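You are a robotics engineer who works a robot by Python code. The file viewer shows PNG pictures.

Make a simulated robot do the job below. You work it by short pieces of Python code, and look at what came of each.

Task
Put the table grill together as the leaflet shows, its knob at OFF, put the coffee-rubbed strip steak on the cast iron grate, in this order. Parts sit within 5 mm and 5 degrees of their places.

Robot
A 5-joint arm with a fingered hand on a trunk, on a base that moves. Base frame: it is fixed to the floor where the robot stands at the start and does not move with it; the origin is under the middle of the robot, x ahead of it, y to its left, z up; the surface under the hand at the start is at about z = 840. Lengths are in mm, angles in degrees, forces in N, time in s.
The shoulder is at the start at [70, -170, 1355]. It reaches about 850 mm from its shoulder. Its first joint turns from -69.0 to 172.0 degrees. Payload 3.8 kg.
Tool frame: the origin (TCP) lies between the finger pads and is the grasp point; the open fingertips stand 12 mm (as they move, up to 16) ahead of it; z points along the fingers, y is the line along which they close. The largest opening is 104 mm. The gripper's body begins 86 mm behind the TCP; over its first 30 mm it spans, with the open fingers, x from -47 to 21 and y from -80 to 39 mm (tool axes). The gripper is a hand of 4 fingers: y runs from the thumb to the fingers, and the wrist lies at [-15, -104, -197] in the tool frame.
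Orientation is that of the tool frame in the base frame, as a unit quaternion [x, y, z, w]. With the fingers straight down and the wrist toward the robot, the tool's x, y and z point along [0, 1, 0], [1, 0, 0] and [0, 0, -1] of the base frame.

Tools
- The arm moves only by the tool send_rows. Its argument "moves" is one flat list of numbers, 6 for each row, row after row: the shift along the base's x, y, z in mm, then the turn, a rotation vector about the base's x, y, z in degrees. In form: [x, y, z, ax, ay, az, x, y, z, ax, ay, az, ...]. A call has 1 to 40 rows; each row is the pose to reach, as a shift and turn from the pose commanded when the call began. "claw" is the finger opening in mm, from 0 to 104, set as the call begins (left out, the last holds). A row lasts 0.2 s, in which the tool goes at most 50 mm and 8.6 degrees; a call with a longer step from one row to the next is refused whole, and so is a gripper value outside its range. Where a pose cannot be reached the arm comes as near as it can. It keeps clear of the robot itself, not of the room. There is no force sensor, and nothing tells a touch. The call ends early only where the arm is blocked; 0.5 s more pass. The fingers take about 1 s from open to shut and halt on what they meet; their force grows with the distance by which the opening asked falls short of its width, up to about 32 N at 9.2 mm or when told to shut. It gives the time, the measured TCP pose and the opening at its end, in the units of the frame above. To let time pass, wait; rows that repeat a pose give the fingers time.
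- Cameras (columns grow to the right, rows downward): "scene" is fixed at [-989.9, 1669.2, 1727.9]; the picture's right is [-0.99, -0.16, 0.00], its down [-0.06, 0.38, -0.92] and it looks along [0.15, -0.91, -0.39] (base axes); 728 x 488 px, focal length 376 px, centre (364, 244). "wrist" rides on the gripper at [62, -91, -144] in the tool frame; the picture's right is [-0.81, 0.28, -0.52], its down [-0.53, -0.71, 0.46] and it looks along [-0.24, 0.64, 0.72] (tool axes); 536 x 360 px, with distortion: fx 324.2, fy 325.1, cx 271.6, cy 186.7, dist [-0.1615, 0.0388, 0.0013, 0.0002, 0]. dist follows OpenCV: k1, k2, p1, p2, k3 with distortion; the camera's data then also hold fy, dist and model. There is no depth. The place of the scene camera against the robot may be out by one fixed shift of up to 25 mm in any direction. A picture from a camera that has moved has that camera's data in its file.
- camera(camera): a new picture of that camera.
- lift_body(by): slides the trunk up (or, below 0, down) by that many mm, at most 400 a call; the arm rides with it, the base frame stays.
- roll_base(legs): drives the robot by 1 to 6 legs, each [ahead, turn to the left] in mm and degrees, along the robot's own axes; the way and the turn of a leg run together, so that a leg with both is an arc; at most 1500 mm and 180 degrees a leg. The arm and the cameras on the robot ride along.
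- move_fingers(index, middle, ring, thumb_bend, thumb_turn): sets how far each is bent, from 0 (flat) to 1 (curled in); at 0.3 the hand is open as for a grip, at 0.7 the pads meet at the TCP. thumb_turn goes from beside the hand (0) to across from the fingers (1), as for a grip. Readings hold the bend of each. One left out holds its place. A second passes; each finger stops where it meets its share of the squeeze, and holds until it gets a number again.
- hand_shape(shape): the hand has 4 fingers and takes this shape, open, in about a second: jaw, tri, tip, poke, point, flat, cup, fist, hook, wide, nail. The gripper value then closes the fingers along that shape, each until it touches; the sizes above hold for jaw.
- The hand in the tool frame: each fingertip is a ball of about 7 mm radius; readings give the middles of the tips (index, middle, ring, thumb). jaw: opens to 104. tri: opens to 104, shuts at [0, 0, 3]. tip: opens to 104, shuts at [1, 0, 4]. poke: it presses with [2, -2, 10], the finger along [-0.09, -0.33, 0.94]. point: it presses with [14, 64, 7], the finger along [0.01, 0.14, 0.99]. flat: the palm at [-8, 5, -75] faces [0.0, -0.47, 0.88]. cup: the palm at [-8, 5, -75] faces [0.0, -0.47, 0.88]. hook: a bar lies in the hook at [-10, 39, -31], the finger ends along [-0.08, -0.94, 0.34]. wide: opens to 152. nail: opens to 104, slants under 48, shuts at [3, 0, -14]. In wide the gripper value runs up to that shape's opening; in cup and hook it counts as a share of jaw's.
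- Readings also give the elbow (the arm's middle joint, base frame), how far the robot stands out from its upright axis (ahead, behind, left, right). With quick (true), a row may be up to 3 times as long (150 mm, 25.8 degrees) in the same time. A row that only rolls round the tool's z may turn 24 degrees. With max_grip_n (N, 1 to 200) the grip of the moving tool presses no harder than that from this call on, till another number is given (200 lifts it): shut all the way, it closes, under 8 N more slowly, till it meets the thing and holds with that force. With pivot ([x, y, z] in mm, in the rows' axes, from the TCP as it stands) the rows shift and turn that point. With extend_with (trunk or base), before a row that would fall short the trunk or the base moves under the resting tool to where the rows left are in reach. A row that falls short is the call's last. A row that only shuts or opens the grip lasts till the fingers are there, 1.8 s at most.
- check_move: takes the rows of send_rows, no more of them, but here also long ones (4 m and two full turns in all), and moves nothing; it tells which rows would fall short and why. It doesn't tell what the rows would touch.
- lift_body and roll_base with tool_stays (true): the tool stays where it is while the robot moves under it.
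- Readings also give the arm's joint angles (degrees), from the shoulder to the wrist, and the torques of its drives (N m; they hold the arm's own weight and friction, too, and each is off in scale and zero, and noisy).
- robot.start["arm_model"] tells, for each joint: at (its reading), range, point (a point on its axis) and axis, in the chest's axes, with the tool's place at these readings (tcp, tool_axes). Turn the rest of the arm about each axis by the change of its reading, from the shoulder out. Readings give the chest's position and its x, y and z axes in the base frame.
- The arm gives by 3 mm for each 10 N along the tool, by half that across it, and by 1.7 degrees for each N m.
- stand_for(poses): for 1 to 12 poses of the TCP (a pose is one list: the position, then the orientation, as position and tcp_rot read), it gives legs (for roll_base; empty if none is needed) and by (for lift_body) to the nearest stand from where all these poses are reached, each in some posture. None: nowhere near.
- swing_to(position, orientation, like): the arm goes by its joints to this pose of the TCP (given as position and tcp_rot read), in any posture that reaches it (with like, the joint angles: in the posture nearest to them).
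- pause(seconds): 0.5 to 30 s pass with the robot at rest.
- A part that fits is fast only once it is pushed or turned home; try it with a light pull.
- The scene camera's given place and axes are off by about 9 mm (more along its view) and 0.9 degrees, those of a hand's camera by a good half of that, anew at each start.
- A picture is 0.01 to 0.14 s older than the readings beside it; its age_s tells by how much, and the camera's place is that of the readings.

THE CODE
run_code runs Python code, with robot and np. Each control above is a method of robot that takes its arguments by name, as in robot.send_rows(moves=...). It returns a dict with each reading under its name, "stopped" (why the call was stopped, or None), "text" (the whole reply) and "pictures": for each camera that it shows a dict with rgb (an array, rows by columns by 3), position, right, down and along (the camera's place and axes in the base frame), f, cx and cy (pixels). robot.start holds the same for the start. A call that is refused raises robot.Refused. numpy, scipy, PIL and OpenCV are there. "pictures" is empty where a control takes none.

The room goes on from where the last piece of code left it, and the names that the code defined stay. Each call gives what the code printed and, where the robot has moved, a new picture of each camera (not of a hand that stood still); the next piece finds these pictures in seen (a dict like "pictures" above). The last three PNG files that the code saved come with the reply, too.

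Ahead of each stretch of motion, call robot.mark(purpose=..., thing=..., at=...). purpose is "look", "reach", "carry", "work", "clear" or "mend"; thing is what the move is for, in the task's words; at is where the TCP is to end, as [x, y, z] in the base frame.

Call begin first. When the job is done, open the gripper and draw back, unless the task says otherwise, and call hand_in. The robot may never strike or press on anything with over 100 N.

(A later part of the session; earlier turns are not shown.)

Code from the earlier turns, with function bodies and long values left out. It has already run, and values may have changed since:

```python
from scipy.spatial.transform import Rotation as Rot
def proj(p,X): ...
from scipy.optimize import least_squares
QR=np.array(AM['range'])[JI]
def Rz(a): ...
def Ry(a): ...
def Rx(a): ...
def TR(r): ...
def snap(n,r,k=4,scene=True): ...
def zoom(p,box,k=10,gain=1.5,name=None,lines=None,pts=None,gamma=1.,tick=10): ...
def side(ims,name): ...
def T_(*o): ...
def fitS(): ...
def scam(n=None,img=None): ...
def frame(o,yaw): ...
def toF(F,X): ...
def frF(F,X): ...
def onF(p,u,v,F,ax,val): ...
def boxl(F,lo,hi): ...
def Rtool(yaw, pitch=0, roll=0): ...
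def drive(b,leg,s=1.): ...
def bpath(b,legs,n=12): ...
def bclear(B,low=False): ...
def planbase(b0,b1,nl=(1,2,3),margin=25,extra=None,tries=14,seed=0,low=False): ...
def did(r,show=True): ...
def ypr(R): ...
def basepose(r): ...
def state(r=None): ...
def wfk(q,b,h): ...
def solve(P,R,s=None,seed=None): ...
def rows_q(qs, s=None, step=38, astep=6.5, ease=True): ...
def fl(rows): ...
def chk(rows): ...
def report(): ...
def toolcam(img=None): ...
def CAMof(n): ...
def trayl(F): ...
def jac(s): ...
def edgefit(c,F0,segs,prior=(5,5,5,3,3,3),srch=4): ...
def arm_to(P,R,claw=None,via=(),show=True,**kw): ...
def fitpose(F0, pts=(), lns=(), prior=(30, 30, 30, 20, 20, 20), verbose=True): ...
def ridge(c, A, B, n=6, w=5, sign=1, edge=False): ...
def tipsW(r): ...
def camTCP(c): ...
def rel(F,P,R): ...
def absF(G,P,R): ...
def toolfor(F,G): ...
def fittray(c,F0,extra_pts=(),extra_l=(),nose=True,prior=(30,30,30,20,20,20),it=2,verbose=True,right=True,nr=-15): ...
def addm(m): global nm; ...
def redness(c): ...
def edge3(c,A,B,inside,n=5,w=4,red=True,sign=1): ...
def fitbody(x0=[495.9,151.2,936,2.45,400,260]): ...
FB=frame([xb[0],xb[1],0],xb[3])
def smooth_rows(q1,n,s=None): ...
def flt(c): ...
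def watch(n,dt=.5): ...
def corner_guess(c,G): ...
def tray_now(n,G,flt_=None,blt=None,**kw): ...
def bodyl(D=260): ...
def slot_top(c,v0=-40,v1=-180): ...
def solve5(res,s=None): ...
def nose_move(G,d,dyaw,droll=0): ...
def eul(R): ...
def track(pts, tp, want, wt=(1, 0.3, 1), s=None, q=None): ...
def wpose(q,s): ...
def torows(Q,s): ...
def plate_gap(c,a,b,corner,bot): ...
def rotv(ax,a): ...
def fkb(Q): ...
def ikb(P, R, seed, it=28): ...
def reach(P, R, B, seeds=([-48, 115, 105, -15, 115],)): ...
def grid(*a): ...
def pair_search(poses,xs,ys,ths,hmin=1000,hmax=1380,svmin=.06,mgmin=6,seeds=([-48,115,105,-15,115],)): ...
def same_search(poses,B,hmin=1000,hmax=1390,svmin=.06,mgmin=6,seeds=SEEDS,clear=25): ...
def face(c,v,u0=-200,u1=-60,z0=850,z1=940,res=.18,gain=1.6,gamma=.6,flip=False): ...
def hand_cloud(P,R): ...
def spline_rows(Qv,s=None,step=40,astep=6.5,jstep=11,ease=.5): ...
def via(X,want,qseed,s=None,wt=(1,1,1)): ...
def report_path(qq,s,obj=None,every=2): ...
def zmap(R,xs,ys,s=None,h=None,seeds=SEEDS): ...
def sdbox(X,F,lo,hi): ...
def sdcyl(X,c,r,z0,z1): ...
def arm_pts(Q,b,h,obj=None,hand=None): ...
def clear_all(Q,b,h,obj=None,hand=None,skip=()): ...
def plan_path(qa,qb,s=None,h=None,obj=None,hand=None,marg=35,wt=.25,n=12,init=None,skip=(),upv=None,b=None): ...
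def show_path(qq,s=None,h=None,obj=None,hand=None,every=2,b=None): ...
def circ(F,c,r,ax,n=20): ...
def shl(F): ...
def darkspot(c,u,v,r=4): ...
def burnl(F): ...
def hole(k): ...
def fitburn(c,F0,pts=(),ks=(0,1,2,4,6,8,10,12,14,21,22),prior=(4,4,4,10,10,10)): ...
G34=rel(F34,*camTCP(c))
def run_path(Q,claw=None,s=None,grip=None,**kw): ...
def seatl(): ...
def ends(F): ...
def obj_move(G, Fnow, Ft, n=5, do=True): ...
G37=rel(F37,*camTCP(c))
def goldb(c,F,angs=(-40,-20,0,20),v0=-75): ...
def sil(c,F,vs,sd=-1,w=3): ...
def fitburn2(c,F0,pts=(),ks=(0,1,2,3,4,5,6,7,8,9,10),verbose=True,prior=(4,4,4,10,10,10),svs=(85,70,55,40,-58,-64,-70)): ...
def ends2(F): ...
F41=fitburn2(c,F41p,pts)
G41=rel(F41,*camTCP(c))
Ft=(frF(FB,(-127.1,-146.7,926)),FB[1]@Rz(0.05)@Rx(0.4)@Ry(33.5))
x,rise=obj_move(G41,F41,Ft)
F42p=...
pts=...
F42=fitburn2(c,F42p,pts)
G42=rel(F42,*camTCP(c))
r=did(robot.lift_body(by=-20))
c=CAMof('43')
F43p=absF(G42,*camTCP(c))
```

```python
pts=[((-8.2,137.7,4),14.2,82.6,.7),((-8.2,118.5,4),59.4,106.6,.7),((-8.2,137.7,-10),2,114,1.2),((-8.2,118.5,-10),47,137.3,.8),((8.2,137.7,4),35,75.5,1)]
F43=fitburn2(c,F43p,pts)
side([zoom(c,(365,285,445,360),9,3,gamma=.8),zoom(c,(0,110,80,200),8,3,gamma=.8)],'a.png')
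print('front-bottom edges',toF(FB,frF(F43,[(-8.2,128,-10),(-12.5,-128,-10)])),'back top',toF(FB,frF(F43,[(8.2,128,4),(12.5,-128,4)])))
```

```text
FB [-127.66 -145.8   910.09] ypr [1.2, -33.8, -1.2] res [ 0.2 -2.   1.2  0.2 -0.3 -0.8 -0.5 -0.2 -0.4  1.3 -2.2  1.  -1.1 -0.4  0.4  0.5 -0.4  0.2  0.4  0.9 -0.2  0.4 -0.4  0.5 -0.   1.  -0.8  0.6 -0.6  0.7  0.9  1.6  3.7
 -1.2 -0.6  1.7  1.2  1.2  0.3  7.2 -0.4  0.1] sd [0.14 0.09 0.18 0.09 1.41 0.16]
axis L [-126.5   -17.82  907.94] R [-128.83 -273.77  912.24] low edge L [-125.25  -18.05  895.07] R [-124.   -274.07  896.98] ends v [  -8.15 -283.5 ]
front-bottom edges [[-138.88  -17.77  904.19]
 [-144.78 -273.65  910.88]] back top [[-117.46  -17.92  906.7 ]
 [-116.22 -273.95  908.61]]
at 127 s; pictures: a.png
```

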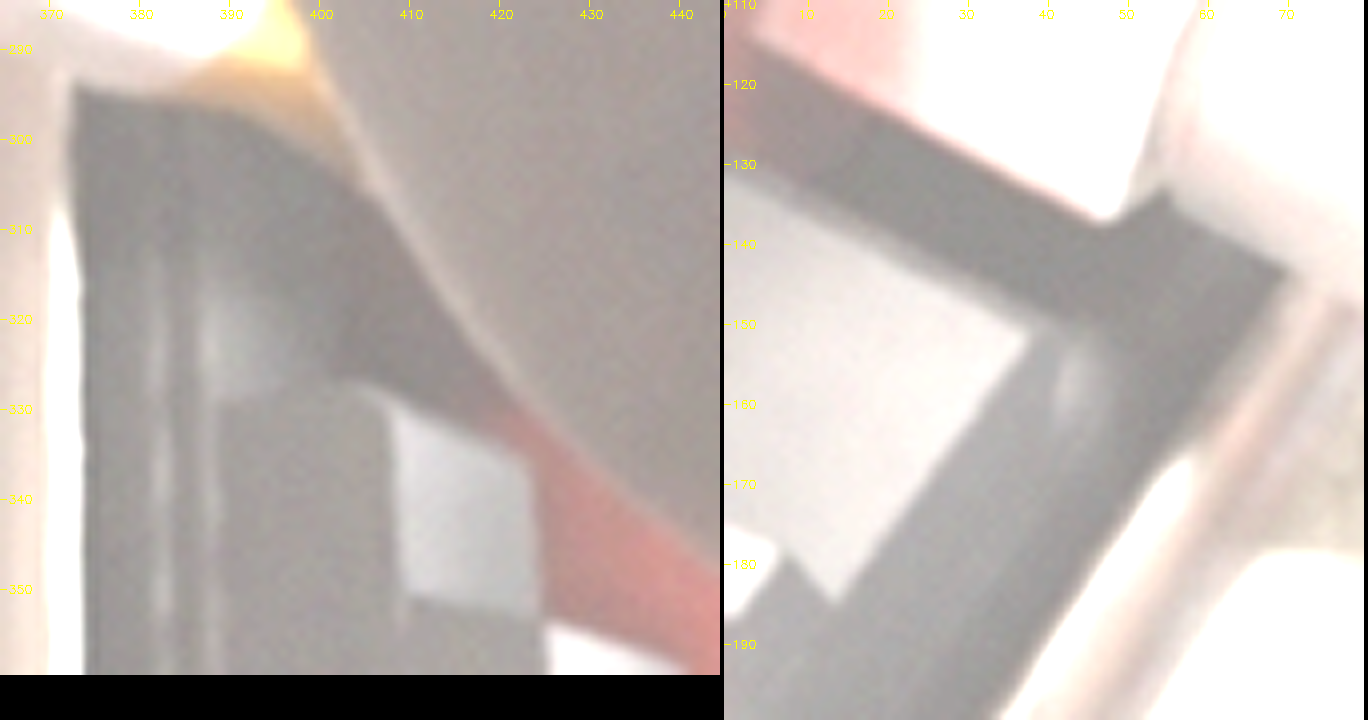

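```python
def objtrack(G,Fnow,W,s=None,free=1,frame_=None,q=None,h=None):
    # W rows: u,v,z,yaw,tilt(about u),roll(about v) of the held thing in the body frame; the angle 'free' (0 about u, 1 about v, 2 about z) is left to the arm
    s=s or state();FR=frame_ or FB;Gs=rel(Fnow,s['P'],s['R']);q=s['q'] if q is None else q;h=s['h'] if h is None else h;out=[];Fs=[]
    def pose(q):
        p,m=wfk(q,s['b'],h);return absF(Gs,p+s['dP'],s['dR']@m)
    for w in W:
        def f(q):
            F=pose(q);a=Rot.from_matrix(FR[1].T@F[1]).as_euler('ZXY',degrees=True);d=(a-w[3:6]+180)%360-180;wt=np.ones(3)*3;wt[[1,2,0][free]]=.003
            return np.r_[toF(FR,F[0])-w[:3],d*wt]
        r=least_squares(f,np.clip(q,QR[:,0]+.6,QR[:,1]-.6),bounds=(QR[:,0]+.5,QR[:,1]-.5));q=r.x;out.append(q);Fs.append(pose(q))
    return np.array(out),Fs
def inFB(F,FR=None):
    FR=FR or FB;return np.r_[toF(FR,F[0]),Rot.from_matrix(FR[1].T@F[1]).as_euler('ZXY',degrees=True)]
print(inFB(F43))
W=np.array([[-127.7,-146.3,918,-.4,-.6,30],[-126.5,-146.6,928,-.2,0,30],[-119,-146.7,932,0,.3,30],[-103,-146.7,933,0,.5,30],[-84,-146.7,932,0,.5,30],[-71,-146.7,926,0,.5,30],[-67,-146.7,914,0,.5,30],[-67,-146.7,902,0,.5,30],[-67,-146.7,895,0,.5,30]])
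Q,Fs=objtrack(None,F43,W)
s=state()
for q,F in zip(Q,Fs): print(q,inFB(F),wpose(q,s)[0],ypr(wpose(q,s)[1]))
```

```text
[-127.66 -145.8   910.09   -0.52   -0.96   33.8 ]
[ -25.05   44.4   131.87 -101.18   85.99] [-127.7  -146.3   918.     -0.4    -0.6    32.87] [369.4    1.33 897.67] [-5.8, 2.1, -4.5]
[ -25.78   46.15  133.56 -101.61   87.75] [-126.5  -146.6   928.     -0.2     0.     31.51] [371.08   1.3  907.63] [-5.6, 3.4, -3.7]
[ -26.07   47.76  133.34 -100.73   89.01] [-119.   -146.7   932.      0.      0.3    30.21] [379.02   1.63 911.59] [-5.4, 4.6, -3.2]
[-25.9   49.67 131.41 -98.64  90.31] [-103.   -146.7   933.     -0.      0.5    28.48] [395.62   2.4  912.54] [-5.5, 6.3, -2.8]
[-25.33  51.28 128.59 -96.1   91.03] [ -84.   -146.7   932.     -0.      0.5    26.87] [415.18   3.22 911.5 ] [-5.5, 7.9, -2.6]
[-24.67  51.5  125.76 -93.66  90.78] [ -71.  -146.7  926.    -0.     0.5   26.4] [428.34   3.77 905.49] [-5.5, 8.4, -2.5]
[-24.07  50.18 123.27 -91.59  89.57] [ -67.   -146.7   914.     -0.      0.5    27.29] [432.02   3.93 893.51] [-5.5, 7.5, -2.6]
[-23.62  48.62 121.31 -90.03  88.3 ] [ -67.   -146.7   902.     -0.      0.5    28.46] [431.6    3.91 881.54] [-5.5, 6.3, -2.8]
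[-23.35  47.72 120.15 -89.12  87.56] [ -67.   -146.7   895.     -0.      0.5    29.13] [431.36   3.9  874.56] [-5.5, 5.7, -2.9]
at 127 s; pictures: none, as the robot has not moved
```

```python
W=np.array([[-127.7,-146.3,918,-.4,-.6,30],[-126.5,-146.6,928,-.2,0,30],[-119,-146.7,932,0,0,30],[-103,-146.7,933,0,0,30],[-84,-146.7,932,0,0,30],[-71,-146.7,926,0,0,30],[-67,-146.7,914,0,0,30],[-67,-146.7,902,0,0,30],[-67,-146.7,895,0,0,30],[-67,-146.7,892,0,0,30]])
Q,Fs=objtrack(None,F43,W);G43=rel(F43,*camTCP(c))
rows=torows(Q,state());chk(rows)
robot.mark(purpose='mend',thing='burner',at=[431,4,872])
r=did(robot.send_rows(moves=fl(rows)))
snap('44',r,scene=False);c=CAMof('44');F44p=absF(G43,*camTCP(c));ends2(F44p)
side([zoom(c,(0,50,140,170),6,1.5,lines=burnl(F44p)+seatl()+bodyl(),gamma=.7),zoom(c,(335,250,420,360),6,1.6,lines=burnl(F44p)+seatl()+bodyl(),gamma=.7)],'a.png')
print(r['fingertips'],r['bend'])
```

```text
every row is in reach
None t 129.2 P [433.9, 2.0, 872.5] w 5.0 q [-23.0, 47.2, 119.5, -89.2, 86.4] base [-119.8, -61.6, 60.2] h 1315.0 ypr [-5.2, 5.4, -3.7]
axis L [-65.46 -20.02 891.34] R [ -64.61 -276.01  892.7 ] low edge L [-63.23 -20.08 878.6 ] R [ -58.64 -276.07  877.85] ends v [ -10.34 -285.73]
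[[8.6, 8.2, 3.1], [-8.3, 3.8, 1.2], [-25.4, -3.7, -65.7], [1.0, -2.3, -0.8]] [0.69, 0.72, 1.0, 0.73, 1.0]
at 129 s; pictures: scene, wrist, a.png
```

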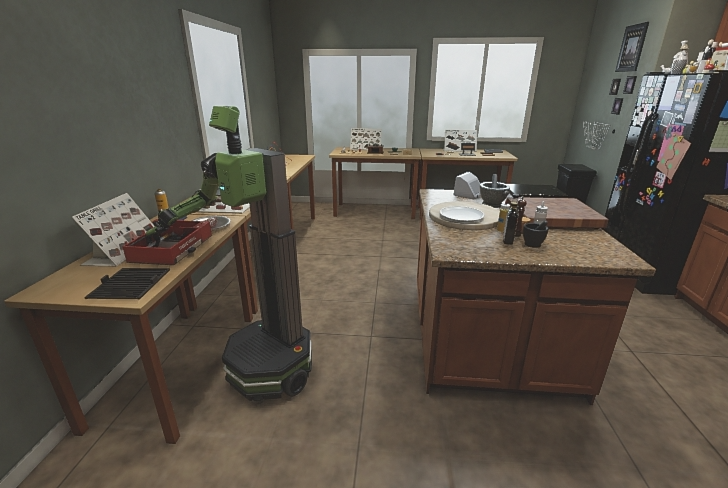

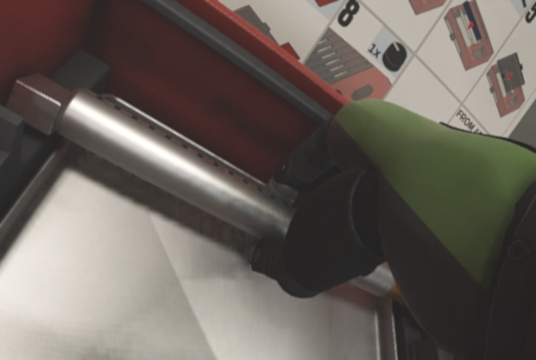

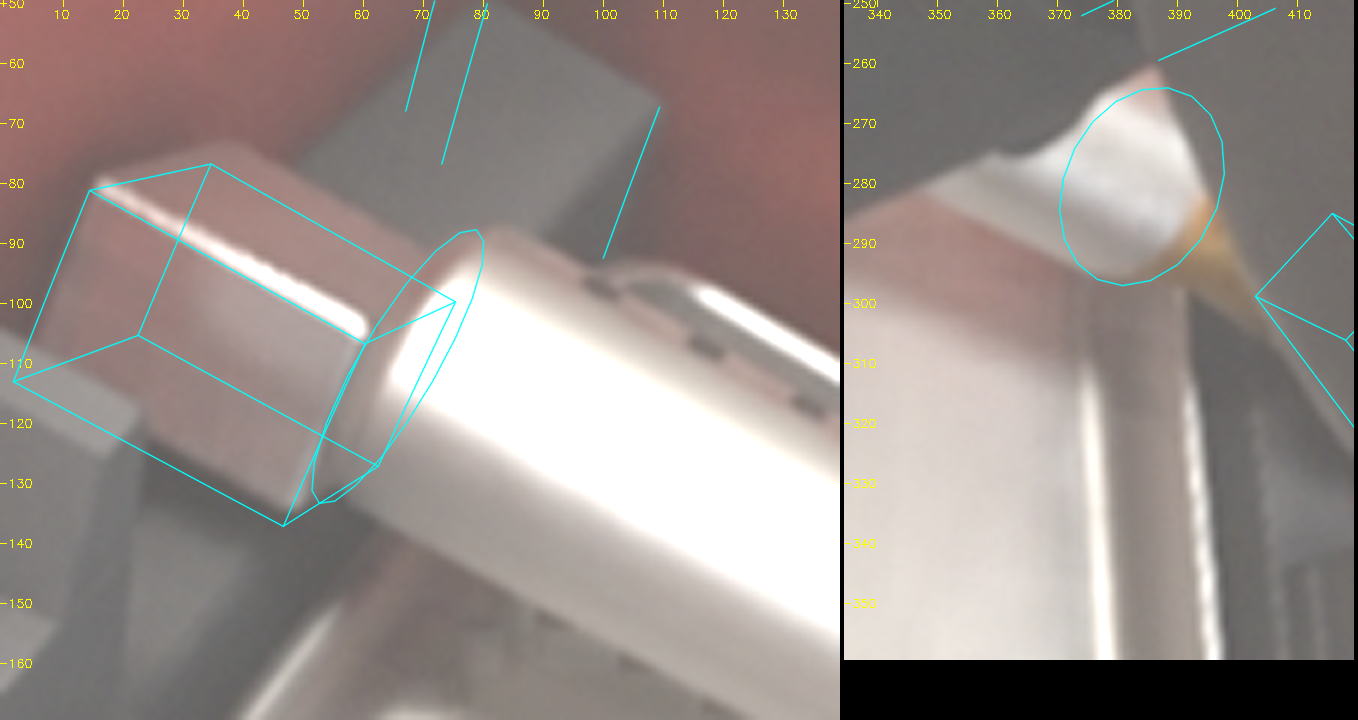

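```python
r=did(robot.send_rows(moves=[0,0,0,0,0,0],claw=38))
snap('45',r,scene=False);c=CAMof('45')
F45p=(frF(FB,(-72.5,-147.5,886)),FB[1])
zoom(c,(0,20,440,350),3,1.4,'a.png',lines=burnl(F45p),pts=[frF(F45p,hole(k)) for k in range(0,22,2)],gamma=.8,tick=20)
print(r['fingertips'],r['bend'])
```

```text
None t 130.9 P [431.4, 2.8, 871.6] w 39.4 q [-22.9, 47.0, 119.7, -89.4, 86.1] base [-119.8, -61.6, 60.2] h 1315.0 ypr [-5.1, 5.3, -3.6]
[[9.0, 24.9, 4.0], [-9.4, 26.2, 3.6], [-25.0, -6.8, -55.9], [-1.2, -27.4, 2.2]] [0.56, 0.56, 0.95, 0.55, 1.0]
at 131 s; pictures: scene, wrist, a.png
```

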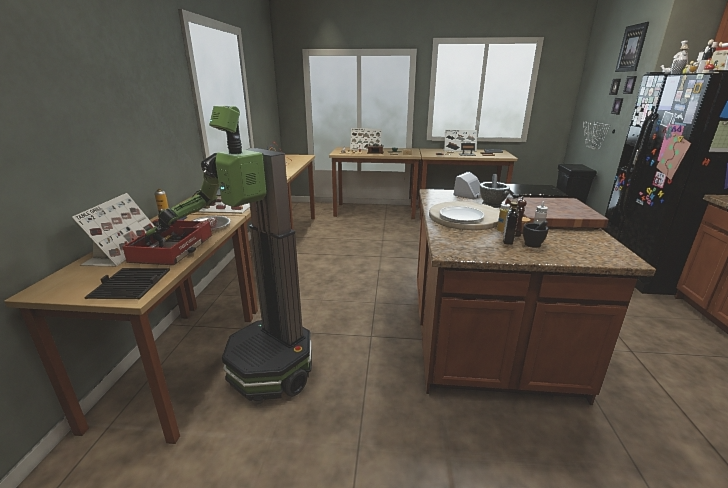

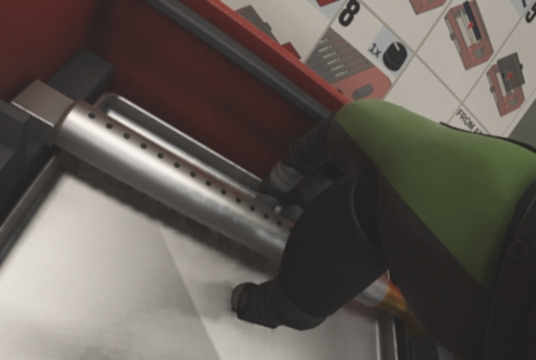

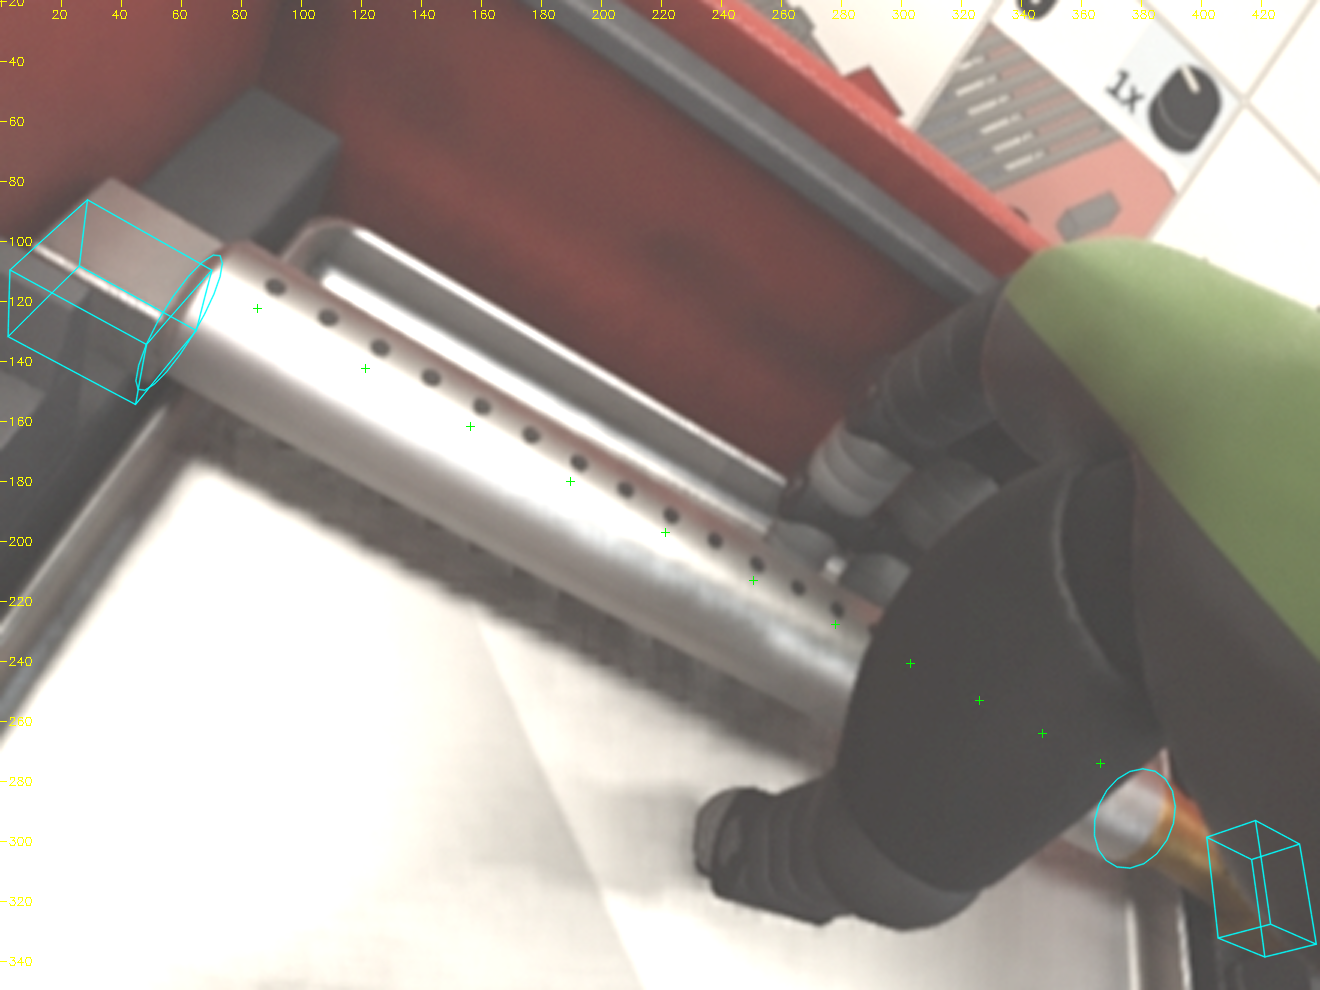

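```python
pts=[((-8.2,137.7,4),10.5,101.5,.8),((-8.2,118.5,4),53.5,125.5,.8),((8.2,137.7,4),36.3,78.8,.8),(hole(0),91.3,115,.6),(hole(6),192.3,173.8,.6),(hole(12),278.7,222.6,.6)]
F45=fitburn2(c,F45p,pts,ks=tuple(range(13)),svs=(85,70,55,40,-62,-68))
print(inFB(F45),'G34',G34[0],'G37',G37[0])
s=state()
for pit in (3,4,5,6):
  for rl in (0,-1.5):
    Rg=Rtool(2.41+inFB(F45)[3],pit,rl);Pg=frF(F45,(0,0,.7))-Rg@np.array([-3,0,-2.]);x,e=solve(Pg,Rg,s);print(pit,rl,Pg,x,e)
```

```text
FB [ -70.54 -147.5   885.51] ypr [1.6, -3.5, 0.5] res [-1.  -0.9  0.5  0.8 -1.6  2.1 -0.7  0.6  0.1  0.9 -0.8  1.   0.5 -0.4  0.1 -0.8  0.5  0.1  0.8  0.2  0.5 -0.  -0.  -0.3  0.  -0.2  0.1 -0.1 -0.2  0.  -0.1 -0.1 -0.2
  0.2 -0.4  0.1 -0.6 -0.1  1.6 -1.9  0.7  0.7  0.9  0.7  0.4  0.2  0.2] sd [0.14 0.08 0.18 0.13 0.97 0.11]
axis L [-68.67 -19.52 886.64] R [ -72.41 -275.48  884.39] low edge L [-61.09 -19.54 876.16] R [ -60.54 -275.56  873.65] ends v [  -9.79 -285.15]
[ -70.54 -147.5   885.51   -0.84    0.5     3.48] G34 [-0.34 -0.46  1.09] G37 [-2.51 -0.01  1.46]
3 0 [430.06   2.69 884.22] [ -27.02   45.9   113.2   -72.95   84.96 1372.81] 2.7680458229038567e-13
3 -1.5 [430.07   2.64 884.14] [ -26.07   45.5   113.63  -75.23   83.28 1369.46] 2.5514098703376935e-13
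4 0 [430.09   2.69 884.22] [ -27.95   47.8   115.65  -74.69   86.72 1359.69] 2.2428436734938625e-13
4 -1.5 [430.1    2.64 884.14] [ -26.91   47.27  115.99  -76.93   84.89 1356.74] 5.396079362259789e-12
5 0 [430.13   2.69 884.22] [ -28.84   49.71  117.95  -76.36   88.49 1347.1 ] 2.879370600118298e-13
5 -1.5 [430.14   2.64 884.14] [ -27.71   49.05  118.21  -78.56   86.5  1344.51] 2.767869384242047e-13
6 0 [430.16   2.69 884.22] [ -29.69   51.65  120.1   -77.96   90.27 1335.02] 4.20719935430141e-13
6 -1.5 [430.17   2.64 884.15] [ -28.47   50.83  120.3   -80.13   88.11 1332.73] 3.943953462899691e-13
at 131 s; pictures: none, as the robot has not moved
```

```python
s=state();Xg=frF(F45,(0,0,.7));yw=2.41+inFB(F45)[3]
def res(P,R):
    a=eul(R);return np.r_[P+R@np.array([-2.5,0,-2.])-Xg,(a[0]-yw)*3,(a[2]+.3)*3]
q,P,R,f=solve5(res);print(q,P,ypr(R),f)
rows=smooth_rows(q,5);chk(rows)
robot.mark(purpose='mend',thing='burner',at=P.round().tolist())
r=did(robot.send_rows(moves=fl(rows)))
print(toF((TR(r)[0],TR(r)[1]),Xg))
r=did(robot.send_rows(moves=[0,0,0,0,0,0],claw=0,max_grip_n=11))
snap('46',r,scene=False);c=CAMof('46')
zoom(c,(0,20,440,350),3,1.4,'a.png',lines=burnl(F45),pts=[frF(F45,hole(k)) for k in range(0,22,2)],gamma=.8,tick=20)
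print(r['fingertips'],r['bend'])
```

```text
[-30.96  54.93 123.54 -80.93  93.05] [430.24   2.18 884.22] [1.6, 7.7, -0.3] [-0. -0. -0. -0. -0.]
every row is in reach
None t 132.4 P [430.4, 1.8, 885.7] w 38.1 q [-31.1, 55.1, 123.4, -80.7, 93.6] base [-119.8, -61.6, 60.2] h 1315.0 ypr [1.6, 7.7, -0.2]
[-2.1  -0.35 -0.56]
None t 133.9 P [431.3, 1.9, 884.1] w 17.2 q [-31.0, 55.0, 123.3, -80.7, 93.4] base [-119.8, -61.6, 60.2] h 1315.0 ypr [1.5, 7.7, -0.2]
[[7.4, 13.8, 3.5], [-9.2, 13.7, 4.4], [-25.5, -6.5, -56.9], [0.2, -15.9, 2.9]] [0.65, 0.65, 0.96, 0.63, 1.0]
at 134 s; pictures: scene, wrist, a.png
```

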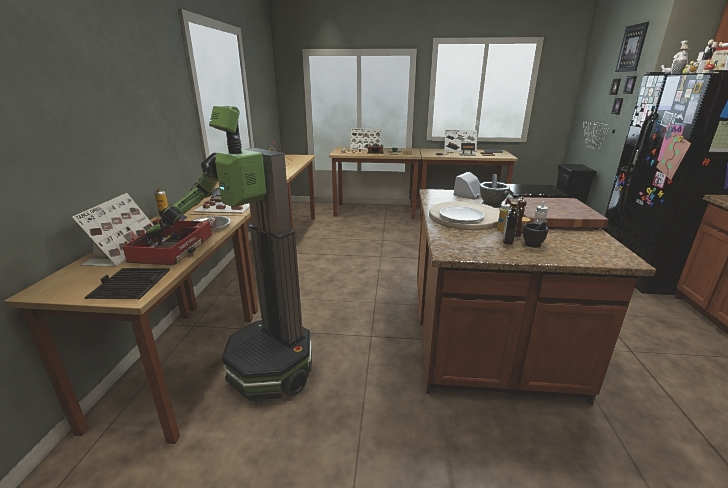

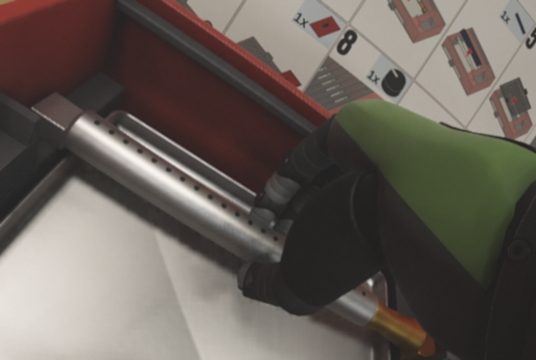

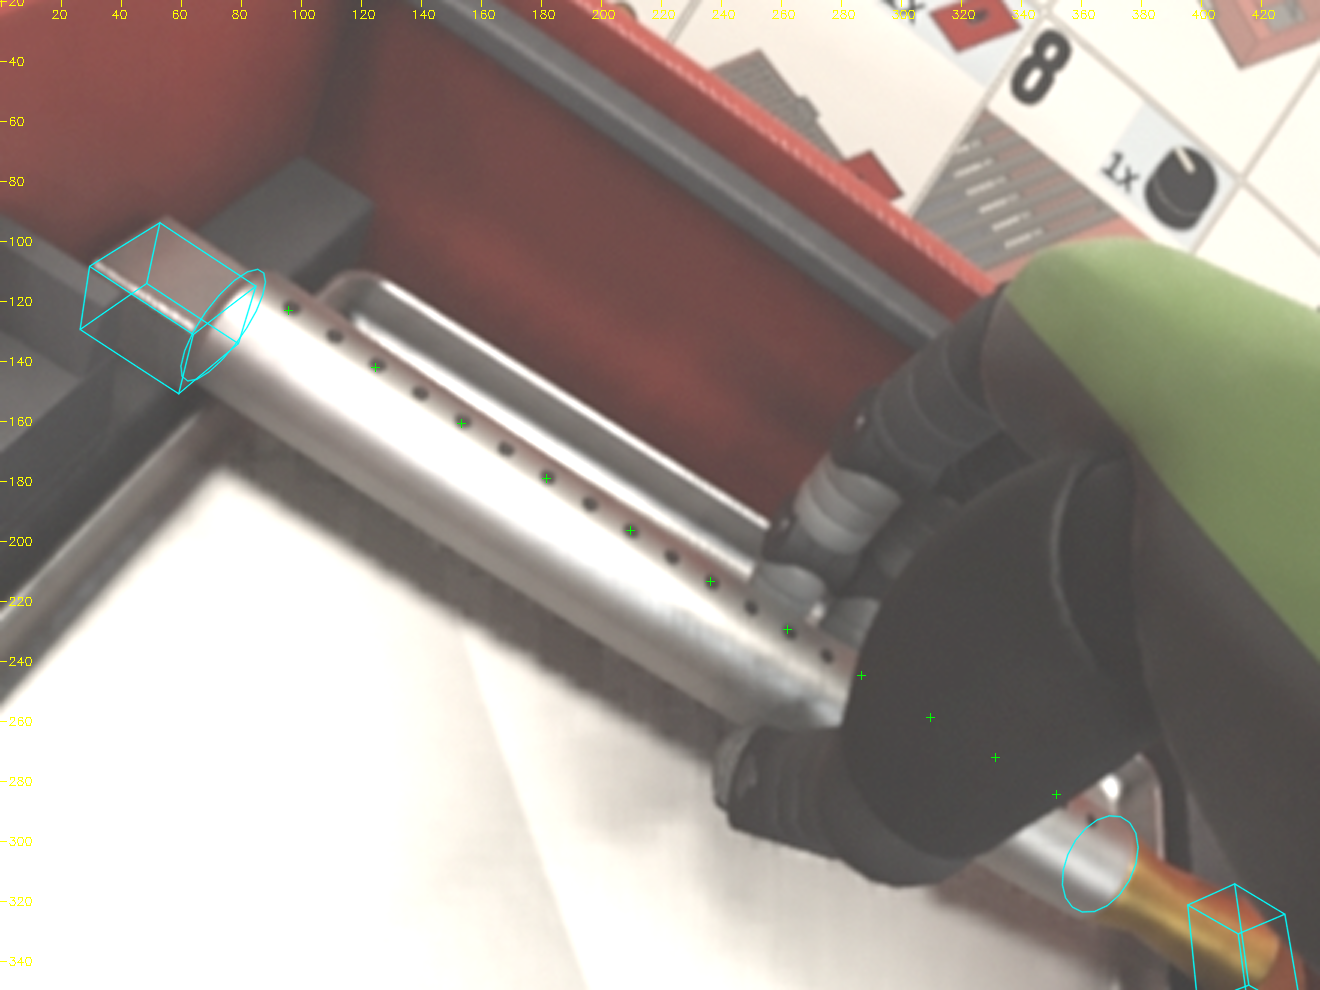

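```python
F46=fitburn2(c,F45,(),ks=tuple(range(14))+(21,),svs=(85,70,55,40,-56,-62,-68),verbose=False);print(inFB(F46))
G46=rel(F46,*camTCP(c));a=inFB(F46)
W=np.array([[-70,-147.2,890,a[3],a[4],0],[-70,-146.8,903,-.3,.2,0],[-71,-146.6,920,0,0,0],[-78,-146.6,932,0,0,0],[-95,-146.6,935,0,0,0],[-113,-146.6,934,0,0,0],[-125,-146.6,930,0,0,0],[-129,-146.6,926,0,0,0]])
Q,Fs=objtrack(None,F46,W)
for q,F in zip(Q,Fs): print(q,inFB(F))
rows=torows(Q,state());chk(rows)
robot.mark(purpose='carry',thing='burner',at=[371,0,890])
r=did(robot.send_rows(moves=fl(rows)))
snap('47',r,scene=False);c=CAMof('47');F47p=absF(G46,*camTCP(c));ends2(F47p)
zoom(c,(0,20,440,360),3,1.4,'a.png',lines=burnl(F47p)+seatl(),pts=[frF(F47p,hole(k)) for k in range(0,22,2)],gamma=.8,tick=20)
print(r['fingertips'],r['bend'])
```

```text
[ -72.44 -147.58  886.35   -1.73    0.35    5.91]
[-31.01  55.68 123.55 -80.98  93.87] [ -70.   -147.2   890.     -1.73    0.35    5.41]
[-32.77  58.98 125.78 -81.47  96.1 ] [ -70.   -146.8   903.     -0.3     0.2     4.11]
[-34.21  62.48 128.67 -83.82  99.1 ] [ -71.   -146.6   920.      0.      0.      2.49]
[-35.45  64.62 131.59 -86.32 101.4 ] [ -78.   -146.6   932.      0.      0.      1.76]
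[-35.9   63.55 134.48 -88.8  100.93] [ -95.   -146.6   935.      0.      0.      2.82]
[-35.88  61.16 136.78 -90.79  99.2 ] [-113.  -146.6  934.     0.     0.     4.5]
[-35.68  58.81 137.72 -91.59  97.39] [-125.   -146.6   930.      0.      0.      6.02]
[-35.51  57.56 137.59 -91.44  96.39] [-129.  -146.6  926.     0.     0.     6.8]
every row is in reach
None t 136.1 P [374.5, 0.5, 924.4] w 15.1 q [-35.3, 57.3, 137.7, -91.7, 96.1] base [-119.8, -61.6, 60.2] h 1315.0 ypr [3.0, 6.7, -0.6]
axis L [-129.14  -19.12  927.24] R [-129.42 -275.11  927.44] low edge L [-122.2   -19.13  916.33] R [-118.2  -275.14  916.01] ends v [  -9.42 -284.82]
[[7.5, 14.3, 3.1], [-8.1, 13.4, 4.0], [-25.2, -3.9, -65.3], [0.2, -15.9, 2.9]] [0.65, 0.65, 1.0, 0.64, 1.0]
at 136 s; pictures: scene, wrist, a.png
```

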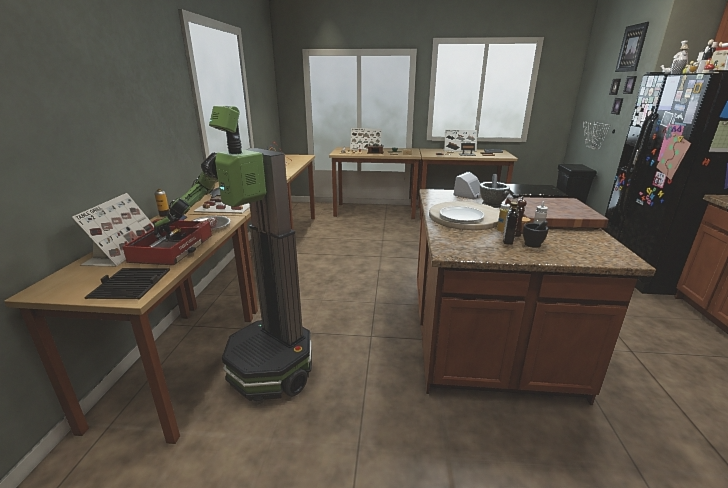

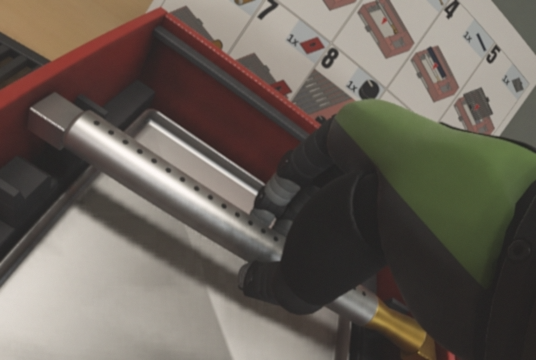

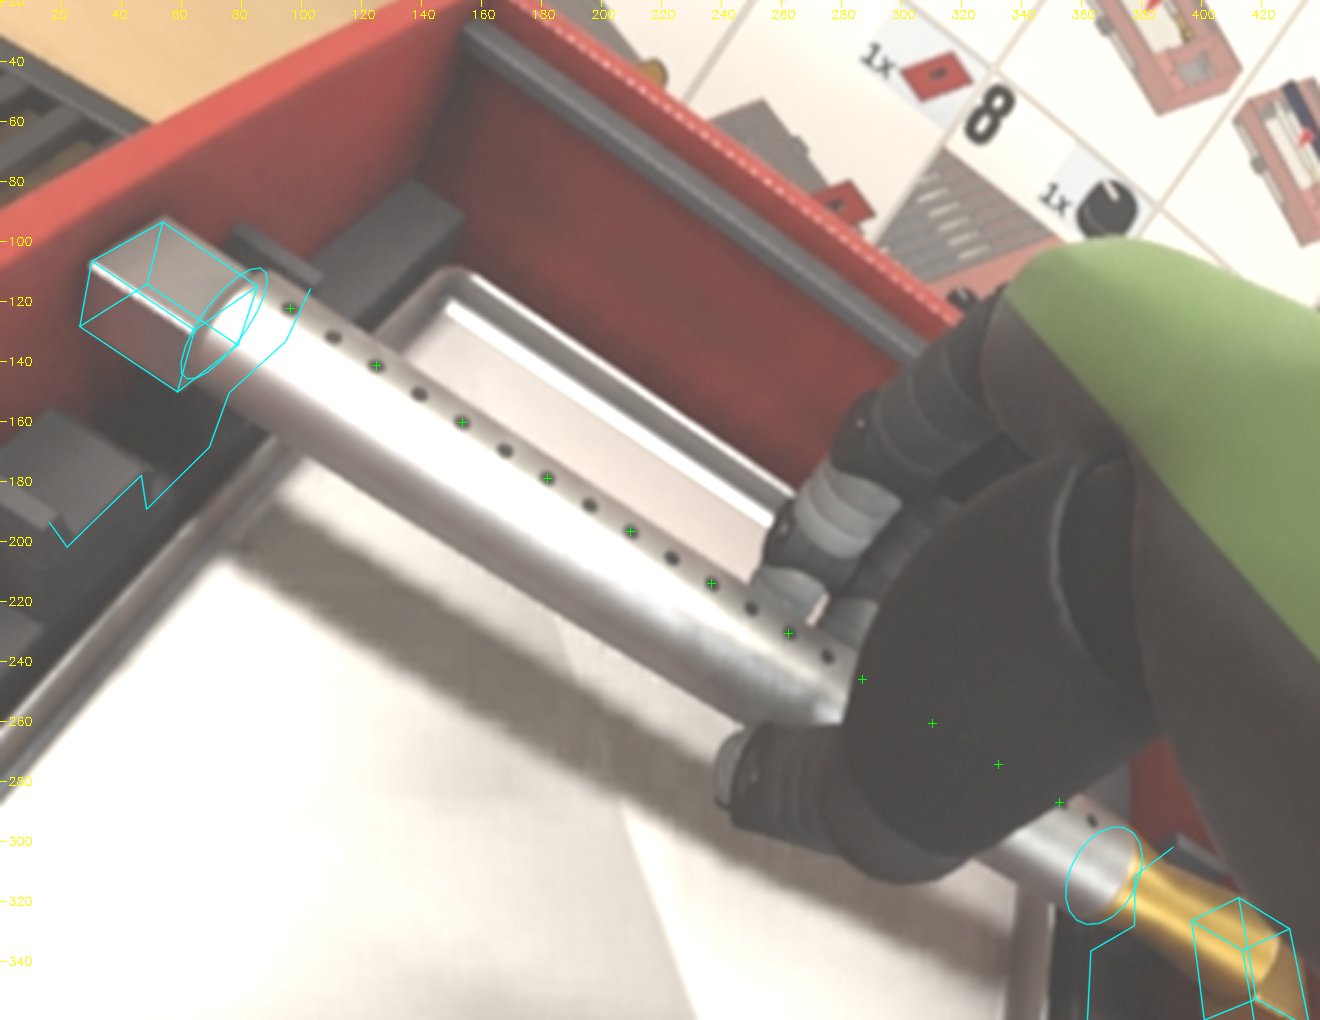

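```python
pts=[((-8.2,137.7,4),30,107.2,.8),((-8.2,118.5,4),64.5,130,.8),((8.2,137.7,4),54.3,92,.8),(hole(21),363.3,293.3,.4),((-8.2,118.5,-10),59,150,1)]
F47=fitburn2(c,F47p,pts,ks=tuple(range(14)),svs=(85,70,55,40,-56,-62,-68));print(inFB(F47))
side([zoom(c,(0,80,120,210),6,1.6,lines=burnl(F47)+seatl(),gamma=.7),zoom(c,(335,270,440,360),6,1.6,lines=burnl(F47)+seatl(),gamma=.7)],'a.png')
```

```text
FB [-129.29 -147.15  927.44] ypr [2.3, -5.3, -0.1] res [-0.1 -0.4 -0.5 -0.1 -0.8  1.4 -1.1  0.7 -0.   0.   0.6 -0.2  0.1 -0.4  0.5 -0.  -0.  -0.3  0.2  0.1  0.2  0.1  0.1 -0.1 -0.2 -0.1 -0.   0.  -0.2  0.2 -0.1  0.  -0.
  0.2 -0.2  0.4 -0.5  0.3  0.1 -0.5  1.5  0.4  0.2  0.  -0.  -0.2  0.5  1.2] sd [0.14 0.09 0.17 0.13 0.86 0.12]
axis L [-129.08  -19.15  927.2 ] R [-129.51 -275.15  927.67] low edge L [-121.83  -19.18  916.49] R [-117.98 -275.19  916.57] ends v [  -9.46 -284.86]
[-129.29 -147.15  927.44   -0.1    -0.1     5.26]
at 136 s; pictures: a.png
```

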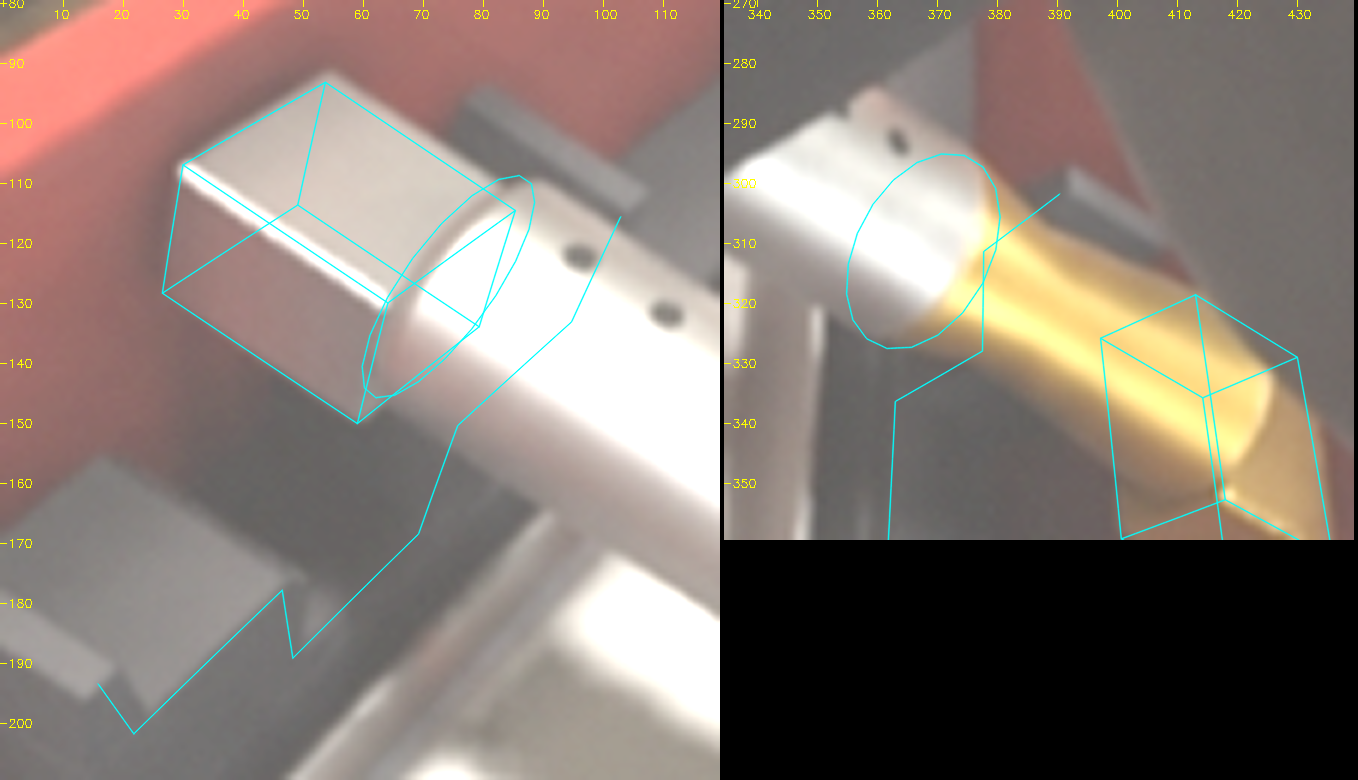

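```python
G47=rel(F47,*camTCP(c))
r=did(robot.lift_body(by=-21))
snap('48',r,scene=False);c=CAMof('48');F48p=absF(G47,*camTCP(c));ends2(F48p)
F48=fitburn2(c,F48p,[(hole(21),*darkspot(c,*proj(c,frF(F48p,hole(21)))[0]),.4)],ks=tuple(range(14)),svs=(85,70,55,40,-56,-62,-68),verbose=False);ends2(F48);print(inFB(F48))
side([zoom(c,(0,60,130,210),6,1.6,lines=burnl(F48)+seatl(),gamma=.7),zoom(c,(335,270,440,360),6,1.6,lines=burnl(F48)+seatl(),gamma=.7)],'a.png')
```

```text
None t 137.1 P [373.1, 2.1, 903.1] w 15.1 q [-35.1, 56.9, 137.4, -91.4, 95.7] base [-119.8, -61.6, 60.2] h 1295.2 ypr [3.2, 6.6, -0.6]
axis L [-129.76  -17.02  905.22] R [-130.13 -273.02  905.43] low edge L [-122.54  -17.04  894.49] R [-118.64 -273.05  894.3 ] ends v [  -7.32 -282.72]
axis L [-130.11  -17.01  905.32] R [-129.6  -273.01  905.49] low edge L [-122.82  -17.    894.64] R [-118.02 -272.99  894.44] ends v [  -7.31 -282.71]
[-129.86 -145.01  905.41    0.11   -0.04    5.01]
at 137 s; pictures: scene, wrist, a.png
```

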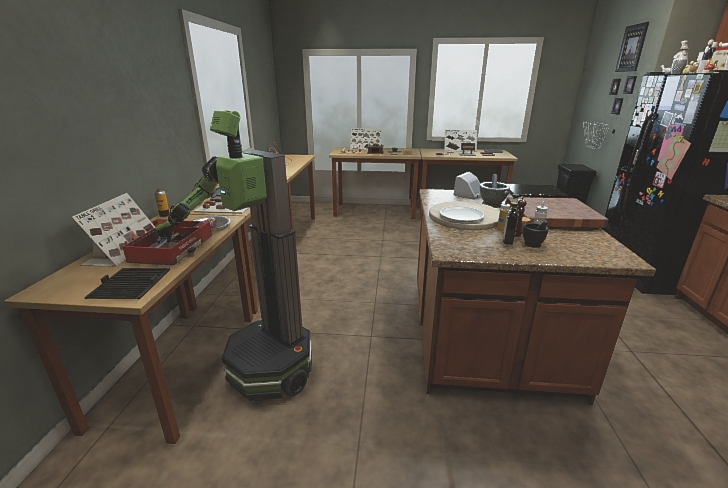

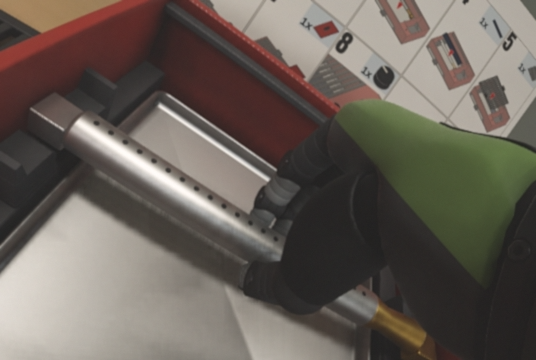

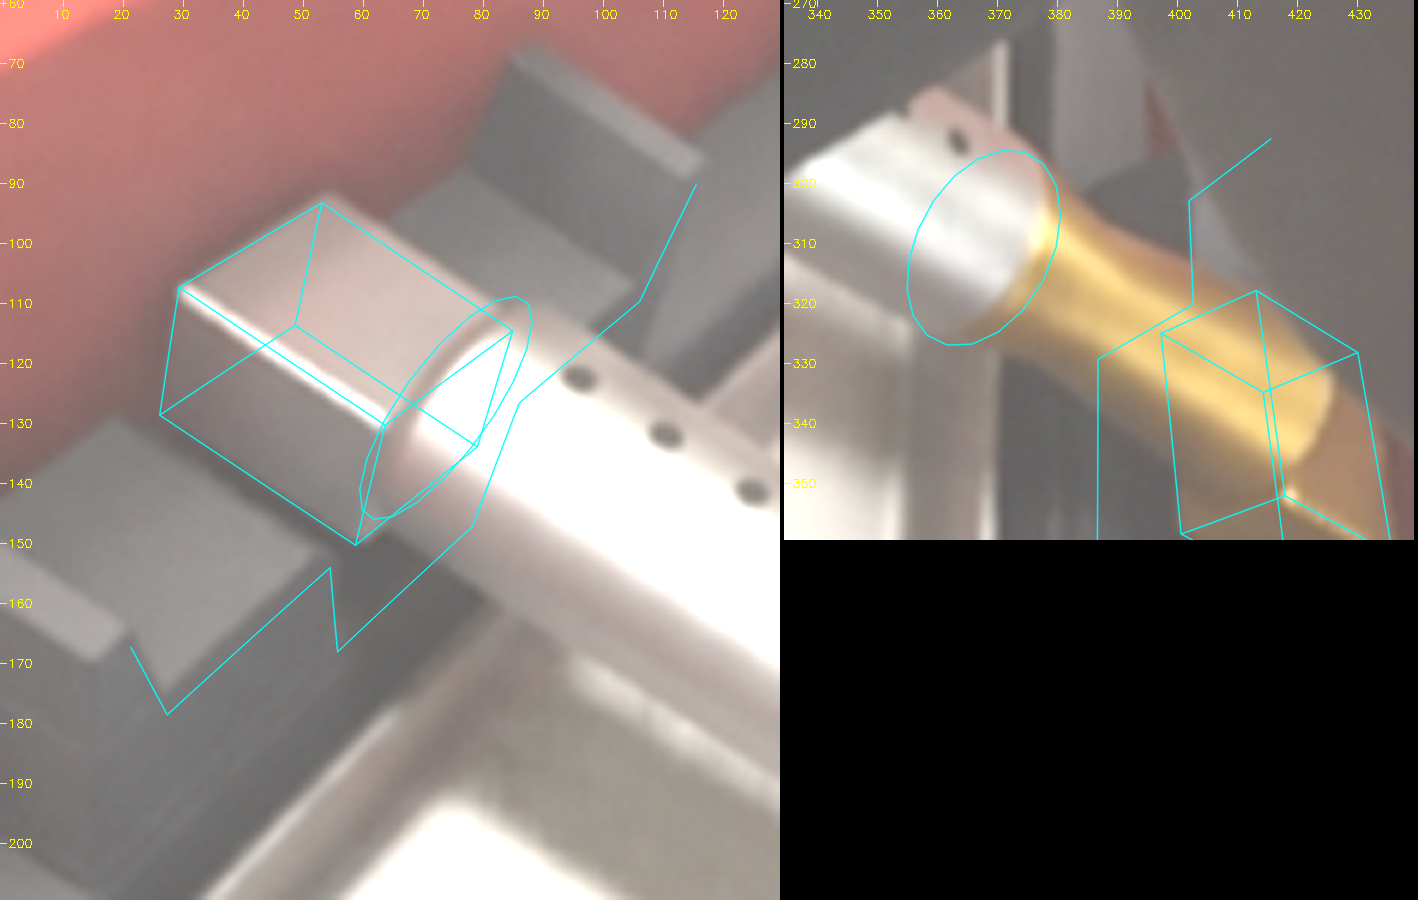

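```python
G48=rel(F48,*camTCP(c))
r=did(robot.lift_body(by=-14))
snap('49',r,scene=False);c=CAMof('49');F49p=absF(G48,*camTCP(c));ends2(F49p)
F49=fitburn2(c,F49p,[(hole(21),*darkspot(c,*proj(c,frF(F49p,hole(21)))[0]),.4)],ks=tuple(range(14)),svs=(85,70,55,40,-56,-62,-68),verbose=False);ends2(F49);print(inFB(F49))
side([zoom(c,(0,60,130,210),6,1.6,lines=burnl(F49)+seatl(),gamma=.7),zoom(c,(335,270,440,360),6,1.6,lines=burnl(F49)+seatl(),gamma=.7)],'a.png')
```

```text
None t 137.9 P [373.5, 2.0, 889.2] w 15.0 q [-35.1, 57.2, 137.7, -91.9, 95.9] base [-119.8, -61.6, 60.2] h 1279.1 ypr [3.0, 6.8, -0.5]
axis L [-129.42  -17.74  892.3 ] R [-129.13 -273.74  892.83] low edge L [-122.08  -17.76  881.66] R [-117.5  -273.75  881.83] ends v [  -8.05 -283.45]
axis L [-130.07  -17.81  892.94] R [-128.93 -273.8   892.18] low edge L [-122.94  -17.74  882.16] R [-117.51 -273.72  880.96] ends v [  -8.1 -283.5]
[-129.5  -145.81  892.56    0.26    0.17    5.85]
at 138 s; pictures: scene, wrist, a.png
```

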